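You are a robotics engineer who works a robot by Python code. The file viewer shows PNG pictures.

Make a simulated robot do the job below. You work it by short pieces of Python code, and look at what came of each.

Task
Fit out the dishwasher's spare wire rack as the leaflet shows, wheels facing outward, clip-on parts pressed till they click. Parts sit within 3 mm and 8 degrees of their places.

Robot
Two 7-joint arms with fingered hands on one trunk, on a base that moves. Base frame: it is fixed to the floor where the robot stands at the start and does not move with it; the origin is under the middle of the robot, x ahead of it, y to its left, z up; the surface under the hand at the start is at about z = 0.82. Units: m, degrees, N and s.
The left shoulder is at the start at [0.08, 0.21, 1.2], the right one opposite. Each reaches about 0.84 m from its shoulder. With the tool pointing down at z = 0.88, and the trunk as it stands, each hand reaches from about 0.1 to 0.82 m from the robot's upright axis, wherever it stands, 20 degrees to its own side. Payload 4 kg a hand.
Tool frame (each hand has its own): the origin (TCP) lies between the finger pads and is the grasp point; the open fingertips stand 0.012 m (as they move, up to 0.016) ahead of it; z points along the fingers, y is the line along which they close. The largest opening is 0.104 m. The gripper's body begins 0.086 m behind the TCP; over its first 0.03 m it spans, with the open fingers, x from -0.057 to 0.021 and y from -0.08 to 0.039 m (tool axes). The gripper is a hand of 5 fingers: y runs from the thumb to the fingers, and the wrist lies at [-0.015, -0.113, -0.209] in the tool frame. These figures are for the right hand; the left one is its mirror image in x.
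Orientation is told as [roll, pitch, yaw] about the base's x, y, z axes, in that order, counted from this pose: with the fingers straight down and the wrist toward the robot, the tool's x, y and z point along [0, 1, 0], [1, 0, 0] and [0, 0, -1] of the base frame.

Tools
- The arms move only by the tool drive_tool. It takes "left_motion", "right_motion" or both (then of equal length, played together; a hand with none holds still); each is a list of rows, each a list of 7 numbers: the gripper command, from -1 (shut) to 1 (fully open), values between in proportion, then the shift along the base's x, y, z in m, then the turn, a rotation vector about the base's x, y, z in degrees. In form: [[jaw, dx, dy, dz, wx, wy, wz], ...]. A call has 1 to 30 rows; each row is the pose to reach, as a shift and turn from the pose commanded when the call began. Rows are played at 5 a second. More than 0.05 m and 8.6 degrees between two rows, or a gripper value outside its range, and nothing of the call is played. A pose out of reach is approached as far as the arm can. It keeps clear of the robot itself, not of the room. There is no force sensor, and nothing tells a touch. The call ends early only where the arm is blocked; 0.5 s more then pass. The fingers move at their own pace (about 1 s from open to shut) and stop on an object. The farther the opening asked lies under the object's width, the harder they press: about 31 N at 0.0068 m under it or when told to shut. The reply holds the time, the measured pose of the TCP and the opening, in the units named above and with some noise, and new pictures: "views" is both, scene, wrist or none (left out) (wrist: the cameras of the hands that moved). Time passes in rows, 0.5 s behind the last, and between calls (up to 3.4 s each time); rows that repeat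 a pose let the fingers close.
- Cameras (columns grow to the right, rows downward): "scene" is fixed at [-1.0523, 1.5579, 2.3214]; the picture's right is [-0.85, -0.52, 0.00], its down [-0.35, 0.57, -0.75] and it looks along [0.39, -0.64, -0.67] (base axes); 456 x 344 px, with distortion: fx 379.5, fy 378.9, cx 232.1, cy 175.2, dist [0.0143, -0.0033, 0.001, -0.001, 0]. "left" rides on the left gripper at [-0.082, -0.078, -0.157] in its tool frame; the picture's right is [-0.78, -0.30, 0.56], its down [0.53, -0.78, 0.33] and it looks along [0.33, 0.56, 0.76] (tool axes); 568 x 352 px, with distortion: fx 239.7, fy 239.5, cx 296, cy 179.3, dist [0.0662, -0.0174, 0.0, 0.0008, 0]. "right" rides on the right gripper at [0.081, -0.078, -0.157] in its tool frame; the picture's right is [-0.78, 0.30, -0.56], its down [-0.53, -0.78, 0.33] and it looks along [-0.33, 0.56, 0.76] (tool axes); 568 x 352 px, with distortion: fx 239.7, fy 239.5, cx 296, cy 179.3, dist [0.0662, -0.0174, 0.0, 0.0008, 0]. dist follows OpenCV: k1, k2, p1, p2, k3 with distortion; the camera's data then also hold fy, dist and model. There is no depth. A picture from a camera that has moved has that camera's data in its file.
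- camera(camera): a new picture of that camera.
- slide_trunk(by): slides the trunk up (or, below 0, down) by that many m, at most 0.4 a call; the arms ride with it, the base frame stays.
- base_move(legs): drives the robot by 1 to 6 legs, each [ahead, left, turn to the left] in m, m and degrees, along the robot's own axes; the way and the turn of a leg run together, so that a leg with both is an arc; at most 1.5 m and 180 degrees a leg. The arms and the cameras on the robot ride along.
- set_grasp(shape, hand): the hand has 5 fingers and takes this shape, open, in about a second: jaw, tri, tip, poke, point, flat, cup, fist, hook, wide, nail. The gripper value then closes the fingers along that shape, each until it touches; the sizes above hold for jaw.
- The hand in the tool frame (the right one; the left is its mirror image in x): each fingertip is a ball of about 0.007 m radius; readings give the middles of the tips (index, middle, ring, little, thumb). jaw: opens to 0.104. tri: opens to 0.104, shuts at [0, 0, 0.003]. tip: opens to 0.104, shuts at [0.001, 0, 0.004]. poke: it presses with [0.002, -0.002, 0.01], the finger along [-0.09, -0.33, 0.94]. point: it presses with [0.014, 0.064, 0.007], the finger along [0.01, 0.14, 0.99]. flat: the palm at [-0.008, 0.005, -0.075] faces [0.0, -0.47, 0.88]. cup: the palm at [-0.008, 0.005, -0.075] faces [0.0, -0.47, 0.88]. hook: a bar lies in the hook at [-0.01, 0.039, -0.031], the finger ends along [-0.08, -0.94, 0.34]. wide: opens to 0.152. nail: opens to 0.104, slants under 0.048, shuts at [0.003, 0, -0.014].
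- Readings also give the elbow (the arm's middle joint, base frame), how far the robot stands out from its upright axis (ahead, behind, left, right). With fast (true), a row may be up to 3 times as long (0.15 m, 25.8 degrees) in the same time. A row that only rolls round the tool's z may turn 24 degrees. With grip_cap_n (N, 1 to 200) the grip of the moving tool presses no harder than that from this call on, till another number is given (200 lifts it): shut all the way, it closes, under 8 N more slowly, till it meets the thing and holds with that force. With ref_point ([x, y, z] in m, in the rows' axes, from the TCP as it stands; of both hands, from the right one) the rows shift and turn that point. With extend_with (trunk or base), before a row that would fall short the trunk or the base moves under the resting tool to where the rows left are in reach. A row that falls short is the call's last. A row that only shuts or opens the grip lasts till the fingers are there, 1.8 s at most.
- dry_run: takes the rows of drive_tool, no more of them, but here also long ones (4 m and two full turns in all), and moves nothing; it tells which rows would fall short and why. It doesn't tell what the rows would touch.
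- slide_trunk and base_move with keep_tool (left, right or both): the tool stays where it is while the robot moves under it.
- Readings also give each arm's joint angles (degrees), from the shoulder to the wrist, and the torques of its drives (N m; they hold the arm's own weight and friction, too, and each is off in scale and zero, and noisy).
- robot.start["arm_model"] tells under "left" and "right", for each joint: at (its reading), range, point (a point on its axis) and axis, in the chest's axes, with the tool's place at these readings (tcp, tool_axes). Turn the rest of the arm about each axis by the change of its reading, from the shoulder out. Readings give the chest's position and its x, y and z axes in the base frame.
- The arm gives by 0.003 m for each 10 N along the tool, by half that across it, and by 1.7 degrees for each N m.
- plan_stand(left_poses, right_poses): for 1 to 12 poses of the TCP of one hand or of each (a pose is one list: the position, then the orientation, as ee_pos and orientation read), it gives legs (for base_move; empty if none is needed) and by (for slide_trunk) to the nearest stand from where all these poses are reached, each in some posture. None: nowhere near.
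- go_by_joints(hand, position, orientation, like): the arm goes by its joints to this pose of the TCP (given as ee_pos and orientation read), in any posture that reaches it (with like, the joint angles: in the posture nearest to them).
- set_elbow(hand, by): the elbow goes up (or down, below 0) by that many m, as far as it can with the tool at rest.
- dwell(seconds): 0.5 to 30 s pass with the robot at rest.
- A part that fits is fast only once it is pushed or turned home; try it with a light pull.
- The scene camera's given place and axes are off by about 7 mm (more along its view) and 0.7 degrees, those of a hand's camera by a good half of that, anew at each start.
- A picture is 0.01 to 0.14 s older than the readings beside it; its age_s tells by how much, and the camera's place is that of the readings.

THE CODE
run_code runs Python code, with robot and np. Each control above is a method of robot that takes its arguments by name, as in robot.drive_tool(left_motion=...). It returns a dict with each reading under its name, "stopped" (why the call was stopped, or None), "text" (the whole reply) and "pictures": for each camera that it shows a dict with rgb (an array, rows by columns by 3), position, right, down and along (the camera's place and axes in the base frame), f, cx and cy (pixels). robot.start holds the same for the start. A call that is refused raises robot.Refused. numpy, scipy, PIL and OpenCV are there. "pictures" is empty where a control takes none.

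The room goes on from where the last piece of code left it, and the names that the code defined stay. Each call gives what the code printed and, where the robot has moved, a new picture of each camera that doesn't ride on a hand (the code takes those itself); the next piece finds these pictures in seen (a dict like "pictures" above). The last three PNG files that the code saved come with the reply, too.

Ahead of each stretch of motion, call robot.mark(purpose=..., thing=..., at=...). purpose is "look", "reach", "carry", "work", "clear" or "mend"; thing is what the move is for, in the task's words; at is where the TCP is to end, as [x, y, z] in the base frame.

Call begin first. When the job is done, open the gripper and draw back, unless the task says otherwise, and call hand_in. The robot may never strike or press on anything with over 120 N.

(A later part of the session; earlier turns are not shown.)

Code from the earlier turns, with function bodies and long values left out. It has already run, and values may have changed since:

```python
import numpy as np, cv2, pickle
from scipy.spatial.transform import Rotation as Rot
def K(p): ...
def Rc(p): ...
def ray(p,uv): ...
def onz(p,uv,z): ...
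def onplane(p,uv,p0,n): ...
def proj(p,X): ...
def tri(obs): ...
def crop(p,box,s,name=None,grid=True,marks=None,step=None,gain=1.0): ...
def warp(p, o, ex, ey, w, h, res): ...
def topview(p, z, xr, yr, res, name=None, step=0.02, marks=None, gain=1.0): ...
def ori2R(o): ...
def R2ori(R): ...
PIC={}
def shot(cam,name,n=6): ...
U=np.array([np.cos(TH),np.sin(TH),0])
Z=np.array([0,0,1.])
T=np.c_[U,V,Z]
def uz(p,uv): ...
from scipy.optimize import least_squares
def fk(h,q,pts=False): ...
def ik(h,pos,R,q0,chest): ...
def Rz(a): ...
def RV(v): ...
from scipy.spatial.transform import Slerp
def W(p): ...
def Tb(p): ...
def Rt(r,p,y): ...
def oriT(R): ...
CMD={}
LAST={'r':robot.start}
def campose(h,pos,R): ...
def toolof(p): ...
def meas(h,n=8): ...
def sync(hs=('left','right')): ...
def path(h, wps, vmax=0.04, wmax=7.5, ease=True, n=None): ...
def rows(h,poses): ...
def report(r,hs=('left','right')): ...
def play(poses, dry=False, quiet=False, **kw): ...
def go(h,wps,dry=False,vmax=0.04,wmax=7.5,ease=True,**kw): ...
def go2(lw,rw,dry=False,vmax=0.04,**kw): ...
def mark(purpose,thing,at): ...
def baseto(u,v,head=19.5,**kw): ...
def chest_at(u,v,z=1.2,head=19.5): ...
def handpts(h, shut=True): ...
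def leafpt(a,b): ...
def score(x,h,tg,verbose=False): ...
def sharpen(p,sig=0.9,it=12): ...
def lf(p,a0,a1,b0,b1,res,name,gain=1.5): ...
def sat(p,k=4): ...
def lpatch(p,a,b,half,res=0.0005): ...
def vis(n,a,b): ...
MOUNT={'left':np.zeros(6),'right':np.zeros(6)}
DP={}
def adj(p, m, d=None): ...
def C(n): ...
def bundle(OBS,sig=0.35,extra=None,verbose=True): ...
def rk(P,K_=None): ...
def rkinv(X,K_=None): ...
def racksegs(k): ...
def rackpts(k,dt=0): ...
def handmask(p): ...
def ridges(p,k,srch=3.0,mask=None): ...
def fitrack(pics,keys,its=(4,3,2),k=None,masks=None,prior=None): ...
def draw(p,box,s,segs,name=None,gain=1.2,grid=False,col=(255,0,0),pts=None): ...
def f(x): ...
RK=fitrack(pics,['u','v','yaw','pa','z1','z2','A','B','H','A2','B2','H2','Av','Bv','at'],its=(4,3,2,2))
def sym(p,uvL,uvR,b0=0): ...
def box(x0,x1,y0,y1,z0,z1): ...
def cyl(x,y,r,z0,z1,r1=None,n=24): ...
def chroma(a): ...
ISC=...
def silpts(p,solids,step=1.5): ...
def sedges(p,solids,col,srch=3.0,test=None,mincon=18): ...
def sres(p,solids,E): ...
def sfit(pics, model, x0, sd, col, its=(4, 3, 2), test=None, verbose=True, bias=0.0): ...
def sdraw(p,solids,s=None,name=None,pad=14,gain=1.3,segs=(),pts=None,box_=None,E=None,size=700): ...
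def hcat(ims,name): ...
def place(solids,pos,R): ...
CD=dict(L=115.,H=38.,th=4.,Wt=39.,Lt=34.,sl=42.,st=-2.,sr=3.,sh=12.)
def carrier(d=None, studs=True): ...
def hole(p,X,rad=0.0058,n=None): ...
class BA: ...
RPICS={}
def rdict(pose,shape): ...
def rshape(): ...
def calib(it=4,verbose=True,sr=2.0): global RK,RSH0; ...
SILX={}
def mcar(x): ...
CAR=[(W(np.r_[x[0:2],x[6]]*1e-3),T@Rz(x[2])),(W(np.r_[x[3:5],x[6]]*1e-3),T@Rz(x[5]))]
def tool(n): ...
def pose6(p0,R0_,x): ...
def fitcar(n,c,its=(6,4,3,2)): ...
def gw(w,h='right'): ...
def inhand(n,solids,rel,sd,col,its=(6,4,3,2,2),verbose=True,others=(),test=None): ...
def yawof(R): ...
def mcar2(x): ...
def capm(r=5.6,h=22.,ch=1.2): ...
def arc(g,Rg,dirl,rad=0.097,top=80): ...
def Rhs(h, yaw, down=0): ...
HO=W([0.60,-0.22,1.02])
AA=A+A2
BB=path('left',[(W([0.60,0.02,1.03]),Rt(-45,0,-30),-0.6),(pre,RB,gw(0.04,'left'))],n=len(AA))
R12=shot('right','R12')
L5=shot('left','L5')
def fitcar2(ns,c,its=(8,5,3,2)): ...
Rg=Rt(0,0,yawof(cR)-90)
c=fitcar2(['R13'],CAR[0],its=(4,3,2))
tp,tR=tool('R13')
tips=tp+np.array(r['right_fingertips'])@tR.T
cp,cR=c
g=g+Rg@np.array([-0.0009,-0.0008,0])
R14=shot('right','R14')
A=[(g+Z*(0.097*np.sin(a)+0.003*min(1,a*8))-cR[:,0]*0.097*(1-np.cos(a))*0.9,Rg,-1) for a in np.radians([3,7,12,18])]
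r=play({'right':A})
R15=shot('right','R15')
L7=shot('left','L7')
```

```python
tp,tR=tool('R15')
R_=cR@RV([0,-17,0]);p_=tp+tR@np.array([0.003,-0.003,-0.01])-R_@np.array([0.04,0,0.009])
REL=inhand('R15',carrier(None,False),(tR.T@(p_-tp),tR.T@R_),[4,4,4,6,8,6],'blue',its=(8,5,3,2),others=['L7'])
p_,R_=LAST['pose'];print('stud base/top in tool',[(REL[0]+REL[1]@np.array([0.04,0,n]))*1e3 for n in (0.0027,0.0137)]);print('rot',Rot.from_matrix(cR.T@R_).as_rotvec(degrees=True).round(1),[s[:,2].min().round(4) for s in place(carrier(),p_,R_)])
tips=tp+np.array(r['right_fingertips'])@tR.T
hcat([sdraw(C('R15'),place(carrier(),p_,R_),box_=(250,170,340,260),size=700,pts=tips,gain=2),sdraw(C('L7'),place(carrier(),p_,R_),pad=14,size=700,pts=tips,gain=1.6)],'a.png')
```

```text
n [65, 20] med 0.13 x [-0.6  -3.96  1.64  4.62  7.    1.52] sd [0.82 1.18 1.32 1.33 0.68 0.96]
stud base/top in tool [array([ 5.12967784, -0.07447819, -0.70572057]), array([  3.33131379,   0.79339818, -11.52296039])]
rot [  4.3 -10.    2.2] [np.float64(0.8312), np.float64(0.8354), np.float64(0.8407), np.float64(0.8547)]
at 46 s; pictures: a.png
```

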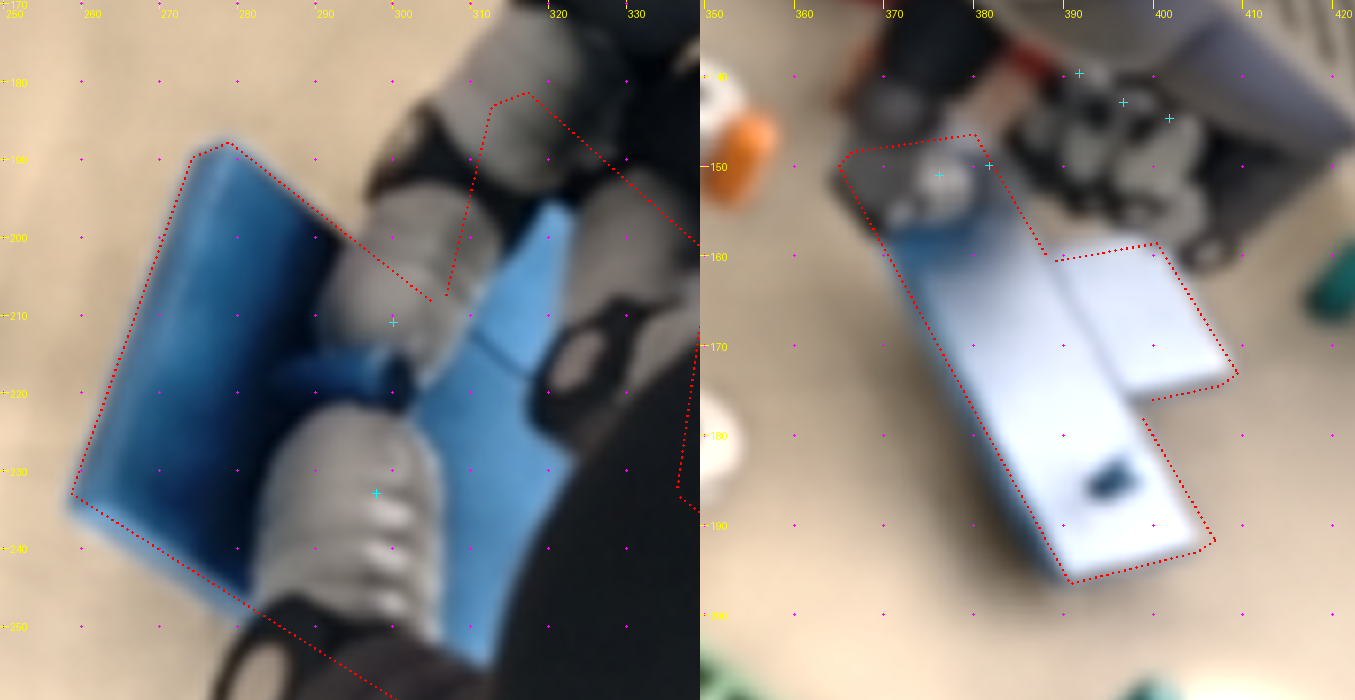

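```python
def arcp(a,rad=0.097): 
    a=np.radians(a);return (g+Z*(rad*np.sin(a)+0.003)-cR[:,0]*rad*(1-np.cos(a))*0.9,Rg,-1)
r=play({'right':[arcp(a) for a in (24,32,40,48,55)]});print(r['right_fingertips'])
R16=shot('right','R16');L8=shot('left','L8')
hcat([crop(R16,(240,160,380,310),4.6,gain=1.6),crop(L8,(350,100,460,220),5.8,gain=1.4)],'a.png')
```

```text
t 47.0 stopped None base [0.1409, 0.0499, 19.9] chest [0.14, 0.0516, 1.1997]
  right uvz [ 0.6038 -0.3069  0.9014] ori [ 5.000e-01  1.000e-01 -1.173e+02] err [-0.5  2.  -0.6] [-0.1 -0.5  0. ] w 0.0034 elb [0.428 0.01  1.151] 
    q [-43.5, 80.0, 97.0, 83.7, -117.8, -74.8, 84.0] tq [1.1, 13.05, -7.3, 0.46, -1.11, -0.13, 0.2]
[[0.004, 0.0053, -0.013], [-0.0095, -0.0023, -0.0582], [-0.0264, -0.0045, -0.0652], [-0.0379, -0.0048, -0.0705], [0.0014, -0.0122, -0.0158]]
at 47 s; pictures: scene, a.png
```

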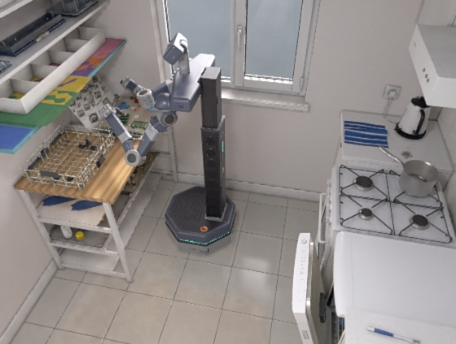

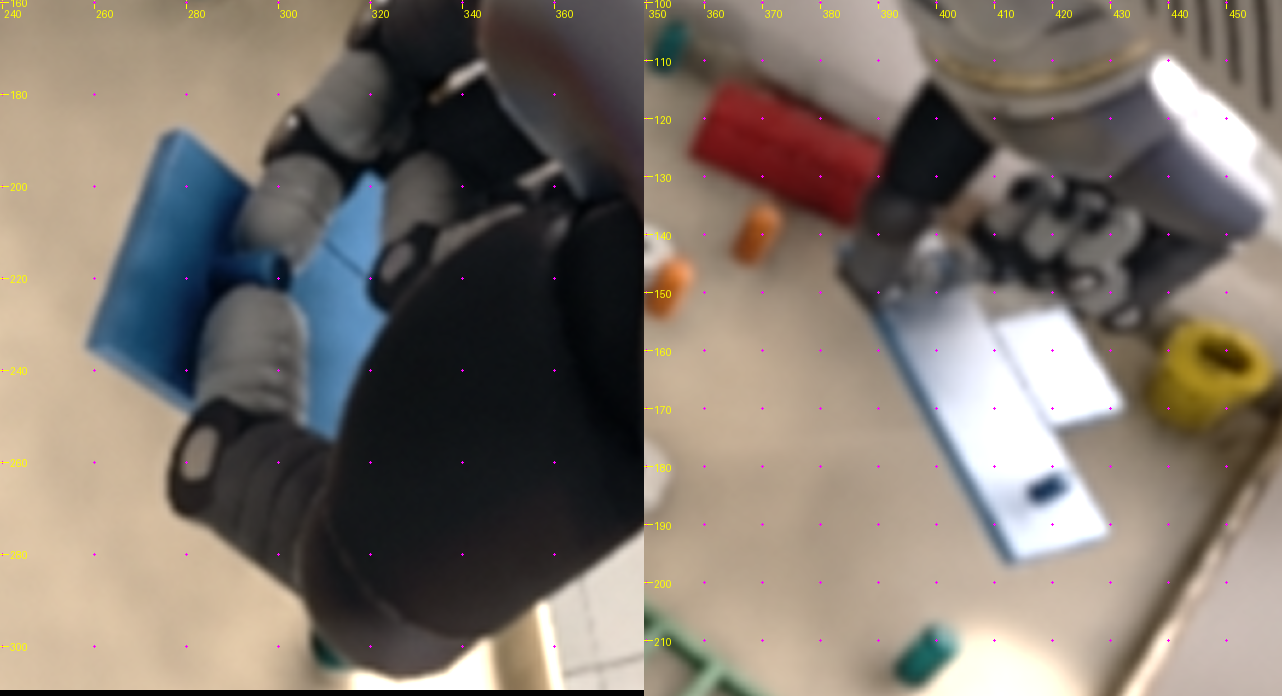

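```python
tp,tR=tool('R16')
cor=lambda l,t,n:np.array([l,t,n])*1e-3
L_,H_,th=CD['L']/2,CD['H']/2,CD['th']/2
pts=[('R16',cor(L_,H_,th),(259,235)),('R16',cor(L_,-H_,th),(278,187.5)),('L8',cor(-L_,H_,th),(413,196)),('L8',cor(-L_,-H_,th),(430,191.3)),('L8',cor(-19.2,-H_-35.1,2),(432.3,170)),('L8',cor(19.2,-H_-35.1,2),(422,152.5))]
R_=cR@RV([0,-17,0]);p_=tp+tR@np.array([0.003,-0.003,-0.013])-R_@np.array([0.04,0,0.011])
def f(x):
    p,R=pose6(p_,R_,x);return np.concatenate([proj(C(n),p+R@X)-uv for n,X,uv in pts]+[x[:3]/5])
s=least_squares(f,np.zeros(6));print(s.x.round(1),s.fun.round(1));p_,R_=pose6(p_,R_,s.x)
ISC['blue']=lambda c:(c[...,2]-c[...,0])>0.07
REL=inhand('R16',carrier(None,False),(tR.T@(p_-tp),tR.T@R_),[2,2,2,3,3,3],'blue',its=(3,2,2),others=['L8'])
p_,R_=LAST['pose'];print('stud base/top in tool',[((REL[0]+REL[1]@np.array([0.04,0,n]))*1e3).round(1) for n in (0.0027,0.0137)]);print('rot',Rot.from_matrix(cR.T@R_).as_rotvec(degrees=True).round(1))
hcat([sdraw(C('R16'),place(carrier(),p_,R_),box_=(250,170,340,260),size=600,gain=2),sdraw(C('L8'),place(carrier(),p_,R_),pad=14,size=600,gain=1.2)],'a.png')
lib8=r'''
def chestnow():
    r=LAST['r'];return np.array(r['chest position']),np.array(r['chest axes']).T
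def armsph(h,pos,R,q0=None,chest=None,shut=True):
    q,e,P=ik(h,pos,R,LAST['r'][h+'_joint angles'] if q0 is None else q0,chest or chestnow())
    s=handpts(h,shut);S=np.c_[pos+s[:,:3]@R.T,s[:,3]]
    arm=[np.r_[P[3]+(P[5]-P[3])*t,0.05] for t in np.linspace(0,1,6)]+[np.r_[P[1]+(P[3]-P[1])*t,0.055] for t in np.linspace(0.4,0.9,3)]
    return q,e,P,np.r_[S,arm]
def gap(Sa,Sb):
    d=np.linalg.norm(Sa[:,None,:3]-Sb[None,:,:3],axis=2)-Sa[:,3:4]-Sb[None,:,3];i,j=np.unravel_index(d.argmin(),d.shape);return d.min().round(3),int(i),int(j)
def toolfor(rel,pos,R):
    tR=R@rel[1].T;return pos-tR@rel[0],tR
'''
open('lib8.py','w').write(lib8);exec(lib8)
# grasp of the left hand in the carrier frame (front carrier: thumb on the pin side)
def Bgrasp(p,R,front=True,l=-0.006,t=0.012,back=0):
    z=-R[:,1];y=-R[:,2] if front else R[:,2];return p+R@np.array([l,t+back,0]),np.c_[np.cross(y,z),y,z]
for tilt in (17,40,60,85):
  for yw in (-15,5):
    Rc_=T@Rz(yw)@RV([0,-tilt,0]);pc=W([0.63,-0.19,0.98]);a=toolfor(REL,pc,Rc_);b=Bgrasp(pc,Rc_)
    qa,ea,Pa,Sa=armsph('right',*a);qb,eb,Pb,Sb=armsph('left',*b)
    print(tilt,yw,qa.round(),round(ea,1),Tb(Pa[3]).round(2),qb.round(),round(eb,1),Tb(Pb[3]).round(2),gap(Sa[:5],Sb[:5]),gap(Sa[20:],Sb),gap(Sa,Sb[20:]))
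```

```text
[ 1.6 -0.9  0.3 -0.4  4.6  2.2] [ 0.2 -0.5 -0.1  0.7  0.   0.2 -0.3 -0.1  0.2 -0.6 -0.1  0.1  0.3 -0.2
  0.1]
n [68, 9] med 0.09 x [-0.71 -0.82  0.89  3.93 -1.24  0.29] sd [0.54 0.77 0.97 0.82 1.04 0.61]
stud base/top in tool [array([ 6.7, -2.8, -4.3]), array([  4.2,  -2.1, -15. ])]
rot [  3.2 -13.5   2.9]
17 -15 [ -52.   87.   88.   72. -126.  -87.   91.] 0.0 [0.39 0.04 1.18] [  4.  48. -49.  72.  77. -68. 107.] 0.0 [0.44 0.24 0.99] (np.float64(0.047), 2, 0) (np.float64(0.036), 4, 1) (np.float64(0.041), 24, 5)
17 5 [ -60.   87.   88.   82. -123.  -73.   73.] 0.0 [0.36 0.06 1.18] [  0.  34. -42.  89.  48. -64. 133.] 0.0 [0.38 0.23 0.94] (np.float64(0.047), 2, 0) (np.float64(0.016), 3, 1) (np.float64(0.02), 23, 5)
40 -15 [ -68.   79.   84.   90. -119.  -72.  101.] 0.0 [0.32 0.07 1.14] [  6.  39. -48.  79.  69. -56.  89.] 0.0 [0.4  0.25 0.96] (np.float64(0.047), 2, 0) (np.float64(0.049), 4, 1) (np.float64(0.054), 24, 5)
40 5 [ -74.   81.   87.  102. -108.  -56.   77.] 0.0 [0.29 0.08 1.15] [ -1.  25. -41.  94.  32. -51. 118.] 0.0 [0.34 0.22 0.92] (np.float64(0.047), 2, 0) (np.float64(0.035), 4, 1) (np.float64(0.039), 24, 5)
60 -15 [ -80.   67.   84.  101. -113.  -63.  116.] 0.0 [0.25 0.07 1.08] [  8.  32. -49.  81.  71. -42.  67.] 0.0 [0.37 0.25 0.94] (np.float64(0.047), 2, 0) (np.float64(0.053), 5, 0) (np.float64(0.055), 1, 5)
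60 5 [-86.  69.  91. 114. -92. -44.  86.] 0.0 [0.23 0.07 1.09] [ -3.  18. -39.  93.  24. -36. 102.] 0.0 [0.3  0.22 0.91] (np.float64(0.047), 2, 0) (np.float64(0.041), 0, 26) (np.float64(0.041), 20, 6)
85 -15 [ -96.   47.   88.  104. -113.  -60.  147.] 0.0 [0.18 0.01 1.  ] [  6.  27. -46.  76.  95. -32.  18.] 0.0 [0.34 0.24 0.93] (np.float64(0.047), 2, 0) (np.float64(0.053), 5, 0) (np.float64(0.055), 1, 5)
85 5 [-91.   2.  60. 119. -67. -78. 134.] 0.0 [ 0.21 -0.21  0.9 ] [ -7.  13. -34.  88.  38. -14.  64.] 0.0 [0.28 0.22 0.9 ] (np.float64(0.047), 2, 0) (np.float64(0.053), 5, 0) (np.float64(0.055), 1, 5)
at 47 s; pictures: a.png
```

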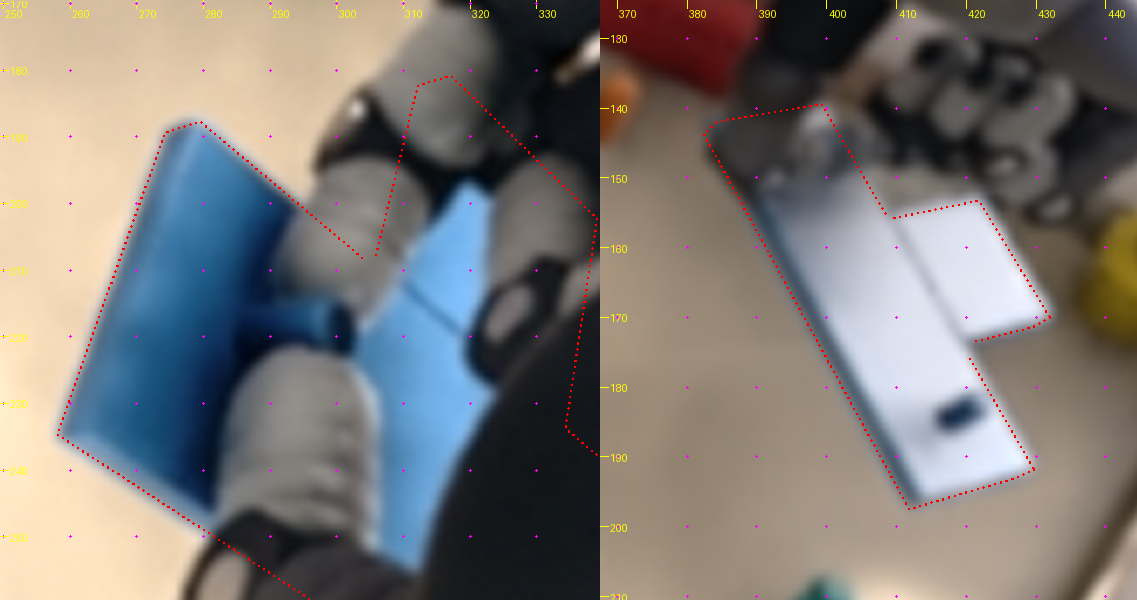

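```python
Rc_=T@Rz(-18)@RV([0,-42,0]);pc=W([0.635,-0.20,0.985]);a=toolfor(REL,pc,Rc_);b=Bgrasp(pc,Rc_,back=0.04)
rw=[(CMD['right'][0]+Z*0.04,CMD['right'][1],-1),(a[0],a[1],-1)];lw=[(b[0],b[1],gw(0.028,'left'))]
go2(lw,rw,dry=True,vmax=0.025)
mark('carry','wheel carrier',a[0])
r=go2(lw,rw,vmax=0.025);print(r['left_fingertips'],r['right_fingertips'])
R17=shot('right','R17');L9=shot('left','L9')
REL=inhand('R17',carrier(None,False),REL,[2,2,2,3,4,3],'blue',its=(6,4,2,2),others=['L9'])
p_,R_=LAST['pose']
hcat([sdraw(C('R17'),place(carrier(),p_,R_),pad=30,size=700,gain=1.5),sdraw(C('L9'),place(carrier(),p_,R_),pad=50,size=700,gain=1.2)],'a.png')
```

```text
every row is in reach
left fingertips at the last pose, as now bent (base frame): [[0.674, 0.072, 0.974], [0.661, 0.071, 0.963], [0.65, 0.075, 0.951], [0.64, 0.087, 0.94], [0.646, 0.072, 0.996]]
right fingertips at the last pose, as now bent (base frame): [[0.685, 0.016, 1.022], [0.653, 0.026, 1.054], [0.635, 0.03, 1.051], [0.622, 0.03, 1.051], [0.684, 0.034, 1.021]]
t 49.7 stopped None base [0.1409, 0.0499, 19.9] chest [0.1404, 0.0527, 1.1999]
  left uvz [ 0.6451 -0.1497  0.983 ] ori [-89.9  48.  -17.9] err [-1.7 -0.6  2. ] [ 0.1 -0.   0. ] w 0.0266 elb [0.403 0.258 0.965] 
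    q [9.7, 40.6, -47.5, 76.8, 75.3, -59.0, 80.8] tq [-2.04, 13.52, 3.42, 4.7, 0.6, 0.5, 0.01]
  right uvz [ 0.6566 -0.2082  1.0063] ori [  29.1   -1.4 -112.1] err [-0.4  1.8 -0.5] [-0.2 -0.1 -0.2] w 0.0034 elb [0.323 0.072 1.142] 
    q [-66.8, 78.4, 82.6, 90.2, -118.8, -72.9, 103.7] tq [0.74, 13.08, -7.25, 0.91, -1.04, 0.25, 0.12]
[[-0.0063, 0.021, 0.0043], [0.0109, 0.021, 0.004], [0.0281, 0.0206, 0.0009], [0.043, 0.023, -0.012], [0.0011, -0.0206, 0.0031]] [[0.004, 0.0053, -0.013], [-0.0095, -0.0023, -0.0582], [-0.0264, -0.0045, -0.0652], [-0.0379, -0.0048, -0.0705], [0.0014, -0.0122, -0.0158]]
n [76, 77] med 0.1 x [ 1.01  1.98  2.3   0.9   1.09 -1.31] sd [0.15 0.22 0.14 0.33 0.16 0.28]
at 50 s; pictures: scene, a.png
```

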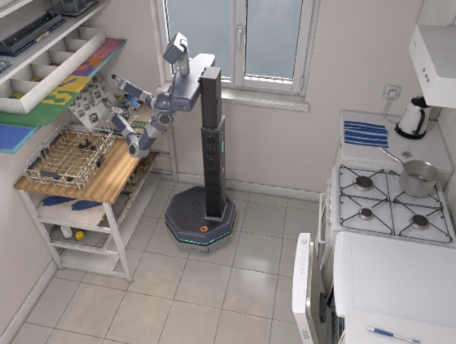

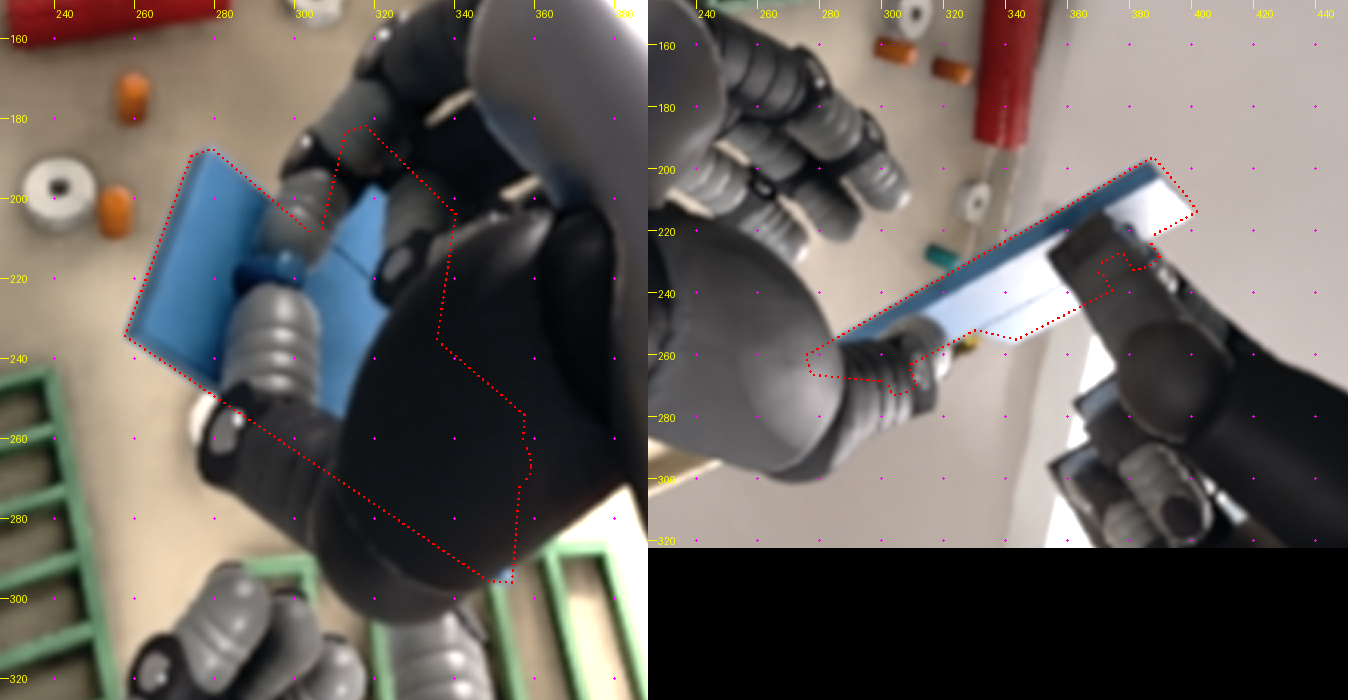

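```python
def corr(h,n,pos,R,rot=True):
    # command that brings the tool (as seen in picture n) to pos,R
    tp,tR=tool(n);return CMD[h][0]+(pos-tp),((R@tR.T)@CMD[h][1] if rot else R)
b=corr('left','L9',*Bgrasp(p_,R_,l=-0.004,t=0.015))
mark('reach','wheel carrier',b[0])
r=go('left',[(b[0],b[1],gw(0.026,'left'))],vmax=0.016,quiet=True)
L10=shot('left','L10');tp,tR=tool('L10')
relB=inhand('L10',carrier(None,False),(tR.T@(p_-tp),tR.T@R_),[2,2,2,2,2,2],'blue',its=(4,2,2),others=['R17']);print((relB[0]*1e3).round(1),relB[1].round(3))
sdraw(C('L10'),place(carrier(),*LAST['pose']),pad=40,size=700,gain=1.2,name='a.png')
```

```text
n [94, 75] med 0.11 x [ 0.01  0.03  0.25 -0.13  0.22  0.  ] sd [0.14 0.24 0.12 0.24 0.19 0.29]
[-4.  -0.7 14.6] [[-1.     0.004  0.   ]
 [-0.     0.003 -1.   ]
 [-0.004 -1.    -0.003]]
at 51 s; pictures: scene, a.png
```

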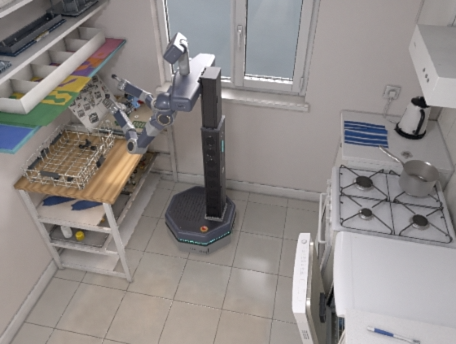

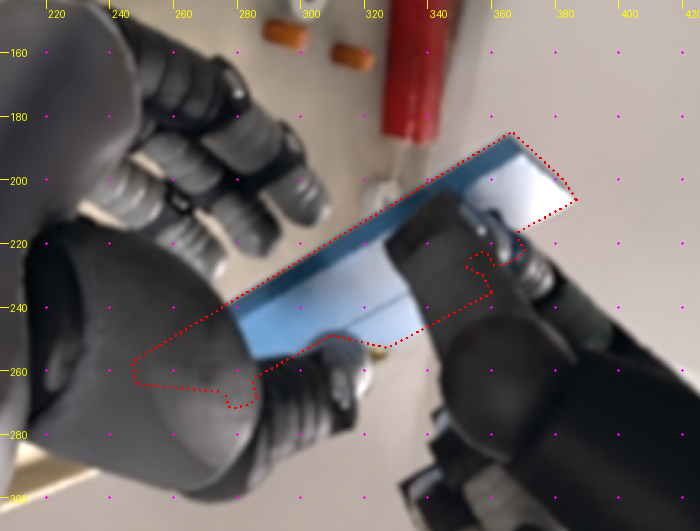

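```python
pb,Rb=CMD['left']
r=play({'left':[(pb,Rb,-1)]*2},grip_cap_n=22);print(r['left_fingertips'])
pa,Ra=CMD['right']
mark('clear','wheel carrier',pa-Ra[:,2]*0.05)
r=play({'right':[(pa,Ra,gw(0.016)),(pa-Ra[:,2]*0.004,Ra,gw(0.018)),(pa-Ra[:,2]*0.02,Ra,gw(0.018))]});print(r['left_fingertips'],r['left_grip_width'])
L11=shot('left','L11');R18=shot('right','R18')
relB=inhand('L11',carrier(None,False),relB,[2,1,2,4,3,3],'blue',its=(5,3,2,2),others=['R18']);print((relB[0]*1e3).round(1),relB[1].round(3))
hcat([sdraw(C('L11'),place(carrier(),*LAST['pose']),pad=40,size=700,gain=1.2),sdraw(C('R18'),place(carrier(),*LAST['pose']),pad=40,size=700,gain=1.2)],'a.png')
```

```text
t 53.3 stopped None base [0.1409, 0.0499, 19.9] chest [0.1405, 0.0526, 1.1999]
  left uvz [ 0.6379 -0.1807  0.9875] ori [-87.3  48.9 -16.7] err [-1.2 -0.1  1.4] [ 0.4  0.1 -0.3] w 0.0002 elb [0.42  0.245 0.976] 
    q [5.1, 43.4, -48.0, 75.9, 72.5, -57.9, 86.1] tq [-1.24, 14.55, 4.22, 3.84, 0.44, 1.01, 0.16]
[[-0.0074, 0.006, 0.0039], [0.0111, 0.0037, 0.004], [0.0281, 0.0028, 0.0002], [0.0419, 0.0022, -0.0124], [-0.0007, -0.0096, 0.0036]]
t 55.0 stopped None base [0.1409, 0.0499, 19.9] chest [0.1392, 0.0529, 1.2]
  right uvz [ 0.6485 -0.2045  1.0245] ori [  28.9   -1.3 -111.9] err [0.4 1.5 0.2] [0. 0. 0.] w 0.0182 elb [0.316 0.075 1.149] 
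    q [-68.2, 80.9, 81.3, 91.9, -121.0, -73.9, 102.3] tq [0.69, 11.79, -7.68, 0.36, -1.11, 0.16, 0.24]
[[-0.0074, 0.006, 0.0039], [0.0111, 0.0037, 0.004], [0.0283, 0.0023, 0.0], [0.0419, 0.0022, -0.0124], [-0.0007, -0.0096, 0.0036]] 0.0002
n [61, 98] med 0.18 x [-0.89 -1.02  2.12 -0.99  8.04  0.71] sd [0.14 0.22 0.19 0.35 0.29 0.3 ]
[-3.2 -2.8 15.6] [[-0.99   0.018 -0.139]
 [ 0.14   0.019 -0.99 ]
 [-0.015 -1.    -0.021]]
at 55 s; pictures: scene, a.png
```

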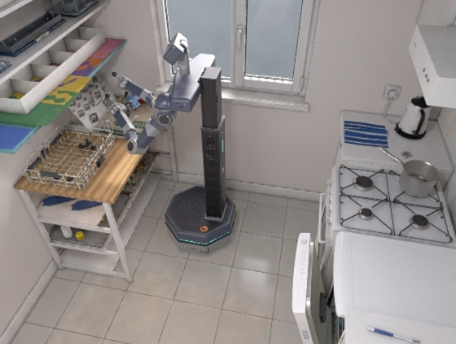

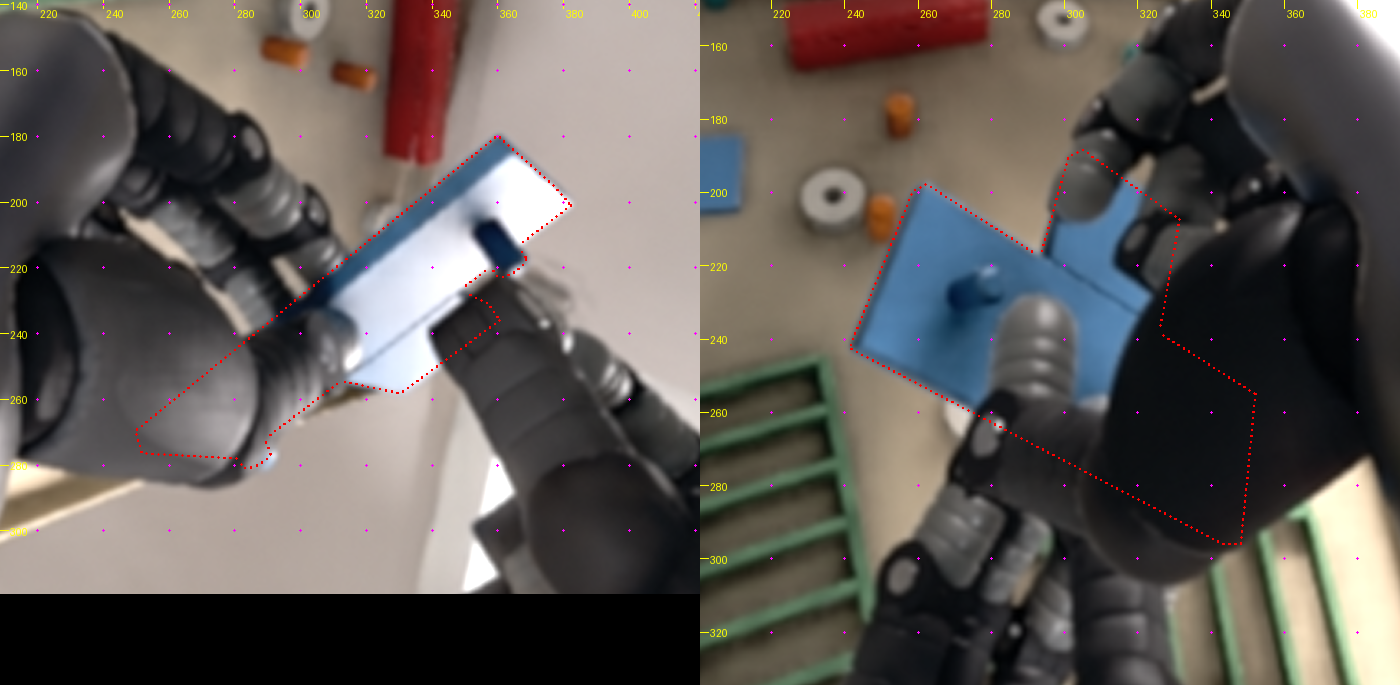

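```python
def RR(): return T@Rz(RK['yaw'])
def carR(front=True):
    n=RR()[:,0]*(-1 if front else 1);return np.c_[np.cross(Z,n),Z,n]
C0=0.072+(RK['z']-0.82)*-1+0.0   # pocket top, was measured with z=0.82
pz=0.892-RK['z'];print(pz)
tgt=rk([-0.184,0,pz+0.0544+0.010]);b=toolfor(relB,tgt,carR())
pb,Rb=CMD['left'];mid=toolfor(relB,W([0.60,0.10,1.03]),T@Rz(-10)@RV([-45,0,0])@RV([0,-42,0]))
mid=(W([0.60,0.08,1.04]),Slerp([0,1],Rot.from_matrix([Rb,b[1]]))(0.55).as_matrix())
lw=[(pb-Rb[:,2]*0.05+Z*0.01,Rb,-1),(mid[0],mid[1],-1),(b[0]+W([-0.015,-0.03,0.04]),b[1],-1),(b[0],b[1],-1)]
x=SILX['car'][0];CAR[1]=(W(np.r_[x[3:5],x[6]]*1e-3),T@Rz(x[5]));cp,cR=CAR[1];st2=cp-cR[:,0]*0.04
pa,Ra=CMD['right'];rw=[(pa-Ra[:,2]*0.015,Ra,gw(0.018)),(W([0.70,-0.29,0.98]),Rt(10,0,-100),gw(0.019)),(np.r_[st2[:2],0.90]-U*0.02,Rt(0,0,-90),gw(0.019))]
go2(lw,rw,dry=True,vmax=0.035)
mark('carry','wheel carrier',toolfor(relB,rk([-0.184,0,pz+0.04]),carR())[0])
r=go2(lw,rw,vmax=0.035)
L12=shot('left','L12',10);R19=shot('right','R19')
RPICS['L12']=('r0',None)
relB=inhand('L12',carrier(None,False),relB,[1,1,1,2,2,2],'blue',its=(4,3,2,2));print((relB[0]*1e3).round(1),relB[1].round(3));CP=LAST['pose']
draw(C('L12'),(200,40,568,352),3.6,list(rk(racksegs(RK))),'a.png',pts=np.concatenate(place(carrier(None,False),*CP)))
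```

```text
0.07339061419166037
every row is in reach
left fingertips at the last pose, as now bent (base frame): [[0.514, 0.492, 0.97], [0.508, 0.51, 0.97], [0.502, 0.526, 0.974], [0.499, 0.539, 0.987], [0.497, 0.495, 0.97]]
right fingertips at the last pose, as now bent (base frame): [[0.853, -0.041, 0.915], [0.834, -0.025, 0.948], [0.818, -0.028, 0.957], [0.806, -0.031, 0.964], [0.841, -0.009, 0.916]]
t 59.6 stopped None base [0.1409, 0.0499, 19.9] chest [0.1405, 0.0537, 1.2004]
  left uvz [0.6411 0.3016 0.9722] ori [ 1.3 -1.3 -7. ] err [-3.5  1.5  0.1] [ 0.2 -0.3 -0.2] w 0.0002 elb [0.296 0.451 1.028] 
    q [69.1, 57.3, -67.4, 108.4, 49.8, -81.9, 15.5] tq [-2.0, 12.11, 4.61, 1.72, -0.37, 0.64, 0.09]
  right uvz [ 0.7882 -0.3046  0.8997] ori [  0.1  -0.2 -90.1] err [ 0.8  2.1 -0.3] [-0.2 -0.1 -0.1] w 0.0183 elb [ 0.496 -0.079  1.152] 
    q [-21.7, 80.6, 91.2, 40.2, -121.6, -72.3, 80.0] tq [0.44, 18.03, -5.98, 0.46, -0.98, -0.01, 0.19]
n [139] med 0.2 x [-2.12  0.06  0.07  0.2  -1.2  -1.86] sd [0.14 0.77 0.39 0.18 0.22 0.32]
[-1.1 -3.2 15.6] [[-0.993 -0.015 -0.118]
 [ 0.118  0.02  -0.993]
 [ 0.017 -1.    -0.018]]
at 60 s; pictures: scene, a.png
```

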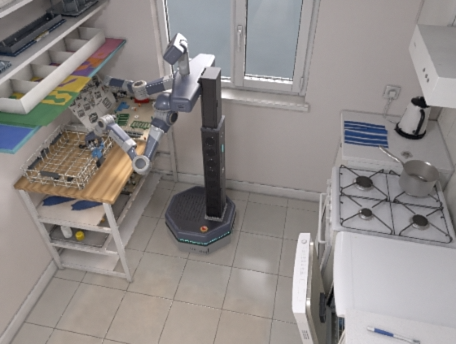

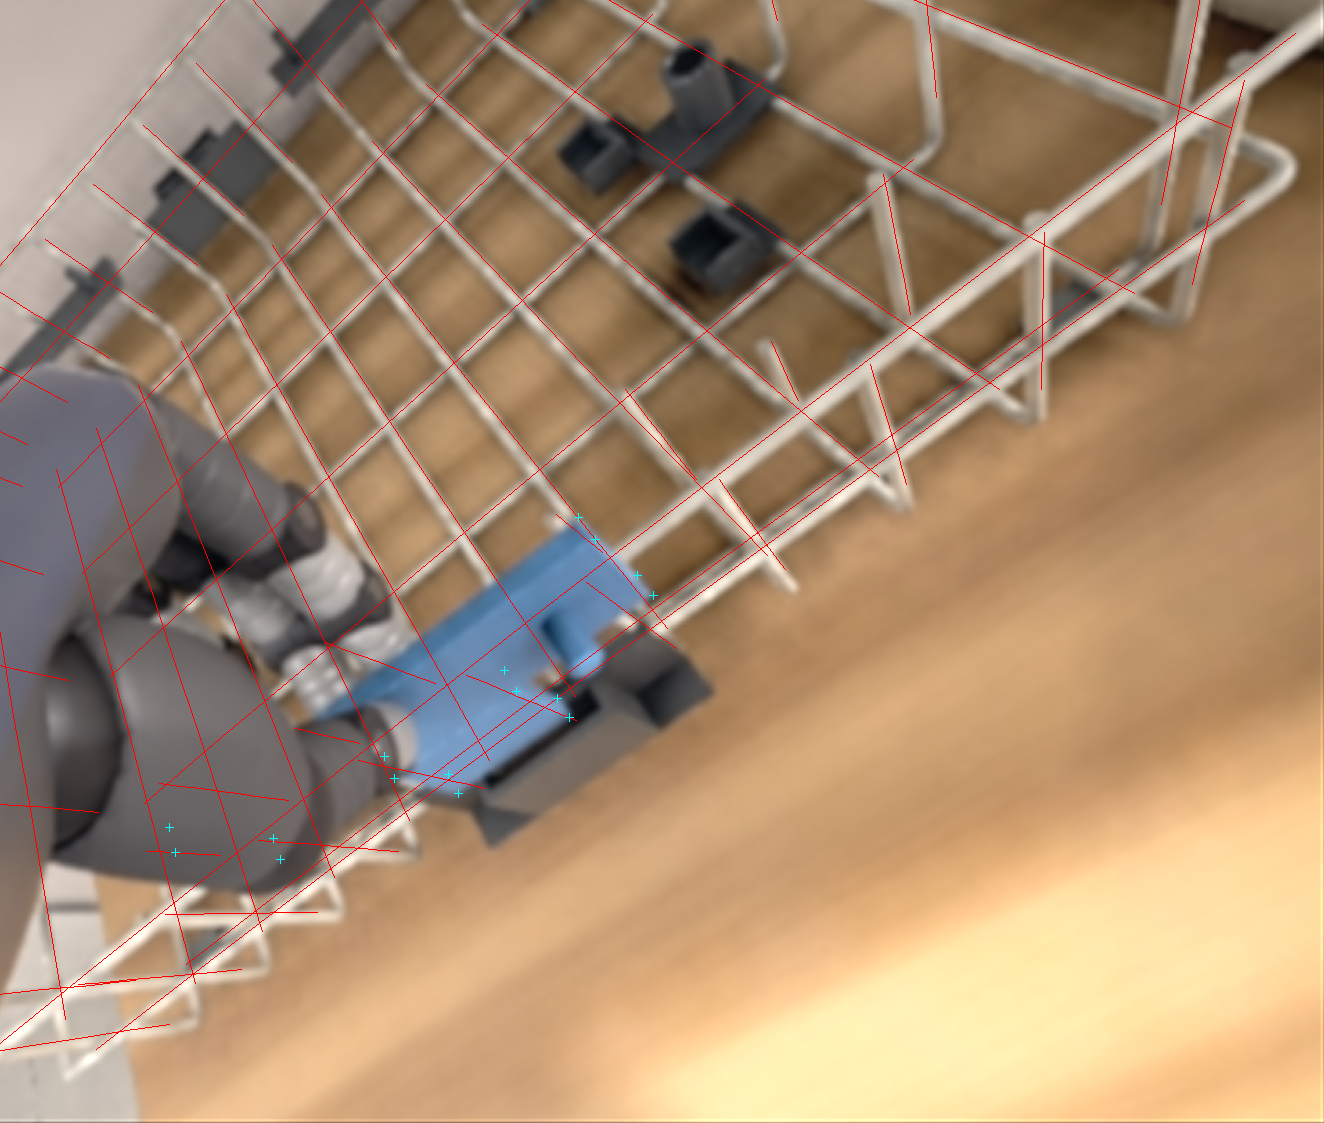

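```python
def maskof(n,extra=()):
    p=C(n);m=handmask(p)
    for S in extra:
        uv=proj(p,S);uv=uv[uv[:,0]>-5000]
        if len(uv)>2: mm=np.zeros_like(m);cv2.fillConvexPoly(mm,cv2.convexHull(uv.astype(np.int32)),1);m|=cv2.dilate(mm,np.ones((9,9),np.uint8))
    return m
RPICS['L12']=('r0',maskof('L12',place(carrier(),*CP)+[rk(box(-0.192,-0.172,-0.045,0.045,0.035,0.075))]))
b=calib(sr=3.5,verbose=False);b=calib();print(DP['L12'].round(2))
relB=inhand('L12',carrier(None,False),relB,[1,1,1,2,2,2],'blue',its=(3,2,2));CP=LAST['pose']
def pocket(a,c,w=0.0202,d=0.0026): return rk([(a-d,-w,c),(a-d,w,c),(a+d,w,c),(a+d,-w,c),(a-d,-w,c)])
ims=[]
for n in ['L1','L12']:
    c=proj(C(n),rk([-0.184,0,0.066])).astype(int);h=32 if n=='L1' else 40
    ims.append(draw(sharpen(C(n),0.8,6),(c[0]-h,c[1]-h,c[0]+h,c[1]+h),350/h,[pocket(-0.1845,0.0735)],gain=1.5,grid=True,pts=place(carrier(None,False),*CP)[1] if n=='L12' else None))
hcat(ims,'a.png')
```

```text
mleft [-3.78 -5.11  2.68 -0.01  0.26 -0.11] +- [0.61 0.7  0.9  0.05 0.06 0.06]
mright [ 1.13  0.86  0.43  0.27  0.29 -0.53] +- [0.78 0.63 0.81 0.07 0.08 0.07]
rs [ 819.93   75.16   39.95    5.44  176.5   218.21  111.91  176.19  217.97
   59.71  173.69  215.07 -128.7 ] +- [1.17 0.12 0.06 0.33 0.29 0.33 0.31 0.32 0.32 0.23 0.31 0.31 0.42]
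r0 [825.15 301.14   1.25] +- [0.77 0.69 0.06]
pose noise {'L0': 0.4, 'R0': 1.1, 'R1': 0.9, 'L4': 1.2, 'R2': 1.2, 'R3': 0.8, 'R4': 0.7, 'R5': 0.9, 'R6': 0.4, 'R7': 1.0, 'R8': 0.2, 'R9': 1.4, 'L1': 2.0, 'L2': 0.6, 'L3': 0.5, 'L12': 2.5}
[ 1.77 -0.56 -1.07 -0.05 -0.02 -0.02]
n [139] med 0.18 x [ 0.85  0.14 -0.44 -0.1   0.12 -0.16] sd [0.14 0.78 0.39 0.19 0.21 0.32]
at 60 s; pictures: a.png
```

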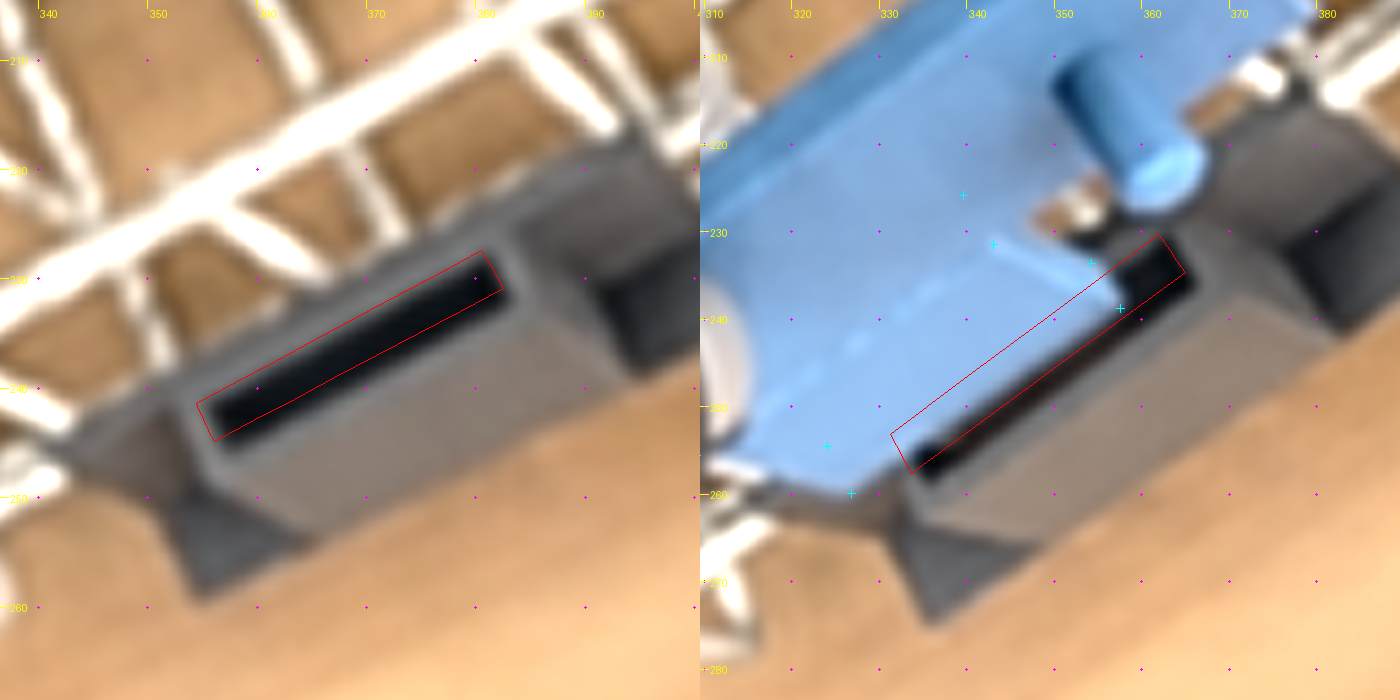

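```python
ob=[('L12',-1,1,(335,259.3)),('L12',-1,-1,(366.3,236.2)),('L1',-1,1,(357,246.2)),('L1',-1,-1,(383.2,231.8)),('L1',1,1,(355,242.3)),('L1',1,-1,(381,227.6))]
f=lambda x:np.concatenate([proj(C(n),rk([x[0]+sa*x[3],sb*x[2],x[1]]))-uv for n,sa,sb,uv in ob])
s=least_squares(f,[-0.184,0.072,0.02,0.003]);print((s.x*1e3).round(2),s.fun.round(1));PK=s.x
def rep(CP,front=True):
    p,R=CP;tip=p+R@np.array([0,-0.0544,0]);print('tongue tip in rack',(rkinv(tip)*1e3).round(1),'rot err',(Rot.from_matrix(R@carR(front).T).as_rotvec(degrees=True)@RR()).round(1))
rep(CP)
# independent check of the tongue's front bottom edge with the thickness it really has
for th_ in (4,5.45):
    d=dict(CD);d['th']=th_;S=carrier(None,False);S[1]=carrier(d,False)[1]
    rr=inhand('L12',S,relB,[1,1,1,2,2,2],'blue',its=(2,2),verbose=True);rep(LAST['pose']);print((rr[0]*1e3).round(1))
```

```text
[-185.56   72.47   20.25    3.13] [-0.1 -0.2  0.  -0.  -0.2 -0.1  0.2  0.3 -0.1 -0.3  0.1  0.4]
tongue tip in rack [-185.8    5.1   82.3] rot err [ 2.1 -0.4 -1.2]
n [141] med 0.22 x [ 0.01 -0.23  0.14 -0.76 -0.    0.12] sd [0.13 0.78 0.39 0.19 0.26 0.37]
tongue tip in rack [-186.6    5.    82.1] rot err [ 2.   0.4 -1.2]
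[-1.9 -2.8 15.7]
n [139] med 0.2 x [ 0.02 -0.19 -0.03 -0.19  0.02  0.05] sd [0.13 0.78 0.39 0.19 0.23 0.34]
tongue tip in rack [-185.9    5.1   82.2] rot err [ 2.1 -0.2 -1.1]
[-1.9 -2.6 15.7]
at 60 s; pictures: none, as the robot has not moved
```

```python
def carrier(d=None,studs=True):
    d=d or CD;t=d['th']/2;t2=d.get('th2',4.4)/2
    S=[box(-d['L']/2,d['L']/2,-d['H']/2,d['H']/2,-t,t),box(-d['Wt']/2,d['Wt']/2,-d['H']/2-d['Lt'],-d['H']/2,-t2,t2)]
    if studs: S+=[cyl(s*d['sl'],d['st'],d['sr'],t,t+d['sh']) for s in(-1,1)]
    return [s*1e-3 for s in S]
def servo(h,cur,des,rot=True):
    dR=des[1]@cur[1].T if rot else np.eye(3);p,R=CMD[h];return des[0]+dR@(p-cur[0]),dR@R
def rackfit(ns,masks=None,its=(3,2)):
    # pose of the rack alone, from the given pictures
    global RK
    RK=fitrack([C(n) for n in ns],['u','v','yaw'],its=its,masks=masks)
def lock(n,mask=None,its=(4,2.5,2),k=None):
    # take the rack as fixed and correct the pose of picture n
    k=k or RK;d=DP.get(n,np.zeros(6)).copy();m=MOUNT[PIC[n]['cam']];X=rackpts(k)
    for sr in its:
        r=ridges(adj(PIC[n],m,d),k,sr,mask);ii=r[:,0].astype(int);sg=0.3*max(1,np.sqrt(len(r)/80))
        def f(d):
            e=((proj(adj(PIC[n],m,d),X[ii])-r[:,1:3])*r[:,3:5]).sum(1);return np.r_[np.sign(e)*0.5*np.sqrt(np.log1p((e/0.5)**2))/sg,d/np.array([1.5]*3+[0.1]*3)]
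        s=least_squares(f,d);d=s.x
    DP[n]=d;print('lock',n,len(r),'med',np.median(np.abs(s.fun[:-6]*sg)).round(2),(d[:3]@T).round(1),d[3:].round(2))
relB=inhand('L12',carrier(None,False),relB,[1,1,1,2,2,2],'blue',its=(2,2));CP=LAST['pose']
des=lambda gap_,front=True:(rk([PK[0]*(1 if front else -1),0,PK[1]+0.0544+gap_]),carR(front))
b=servo('left',CP,des(0.0025))
r=go('left',[(b[0],b[1],-1)],vmax=0.006)
L13=shot('left','L13',10);tp,tR=tool('L13');CP=(tp+tR@relB[0],tR@relB[1])
lock('L13',maskof('L13',place(carrier(),*CP)+[rk(box(-0.192,-0.172,-0.045,0.045,0.035,0.075))]))
relB=inhand('L13',carrier(None,False),relB,[0.5,0.5,0.5,1,1,1],'blue',its=(2,2));CP=LAST['pose'];rep(CP)
c=proj(C('L13'),rk([-0.184,0,0.066])).astype(int);h=40
draw(sharpen(C('L13'),0.8,6),(c[0]-h,c[1]-h,c[0]+h,c[1]+h),350/h,[pocket(PK[0],PK[1],PK[2],PK[3])],'a.png',gain=1.5,grid=True,pts=place(carrier(None,False),*CP)[1])
```

```text
n [140] med 0.22 x [-0.02 -0.3   0.06 -0.61  0.14 -0.08] sd [0.14 0.78 0.39 0.19 0.25 0.37]
t 60.4 stopped None base [0.1409, 0.0499, 19.9] chest [0.1405, 0.0537, 1.2004]
  left uvz [0.644  0.2975 0.9654] ori [-1.1 -1.8 -5.9] err [-1.3 -0.2  0.3] [ 0.  -0.2 -0.1] w 0.0002 elb [0.29  0.447 1.022] 
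    q [69.7, 55.0, -67.8, 108.1, 49.4, -80.4, 15.8] tq [-1.49, 11.33, 4.62, 1.89, -0.28, 0.84, 0.0]
lock L13 492 med 0.08 [ 0.2 -0.2 -0.3] [ 0.01 -0.12  0.02]
n [63] med 0.2 x [ 0.25  0.41 -0.61 -3.35  1.7   0.23] sd [0.12 0.44 0.24 0.23 0.68 0.28]
tongue tip in rack [-187.5   -1.9   74.2] rot err [-0.4  3.3  1.6]
at 60 s; pictures: scene, a.png
```

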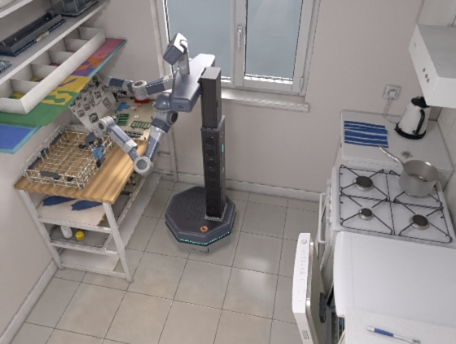

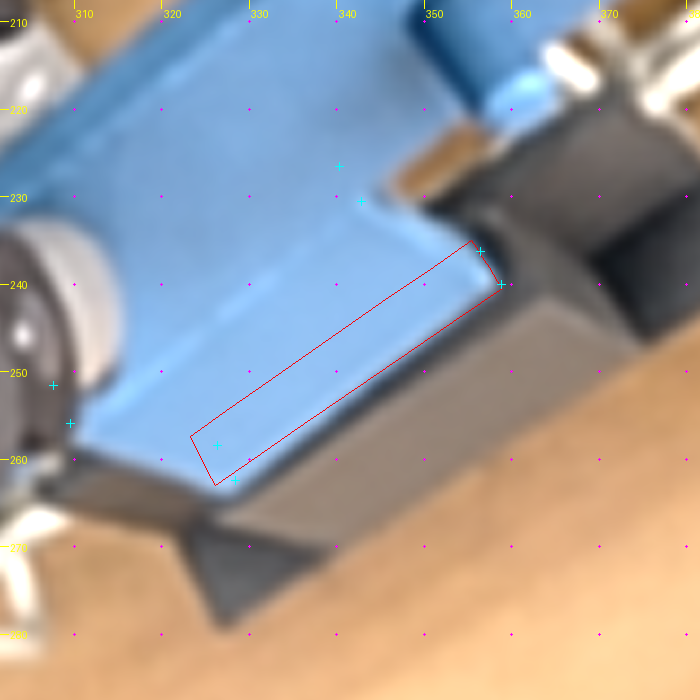

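```python
ISC['blue']=lambda c:(c[...,2]-c[...,0])>0.07
relB=inhand('L13',carrier(None,False),relB,[1,1,1,3,3,3],'blue',its=(5,4,3,2,2));CP=LAST['pose'];rep(CP);print((relB[0]*1e3).round(1),relB[1].round(3),LAST['r']['left_fingertips'])
hcat([crop(L12,(275,170,395,290),5.8,gain=1.3),sdraw(C('L13'),place(carrier(),*CP),box_=(275,170,395,290),s=5.8)],'a.png')
```

```text
n [144] med 0.19 x [-0.21  0.12  0.16 -0.11  2.96 -1.83] sd [0.14 0.73 0.45 0.21 0.24 0.34]
tongue tip in rack [-187.8    0.    74.3] rot err [1.5 3.4 4.5]
[-1.8 -2.2 15.2] [[-0.978 -0.036 -0.204]
 [ 0.2    0.097 -0.975]
 [ 0.055 -0.995 -0.088]] [[-0.0053, 0.0069, 0.0037], [0.0098, 0.0054, 0.005], [0.0276, 0.0029, -0.0025], [0.0419, 0.0022, -0.0124], [0.0009, -0.0089, 0.0017]]
at 60 s; pictures: a.png
```

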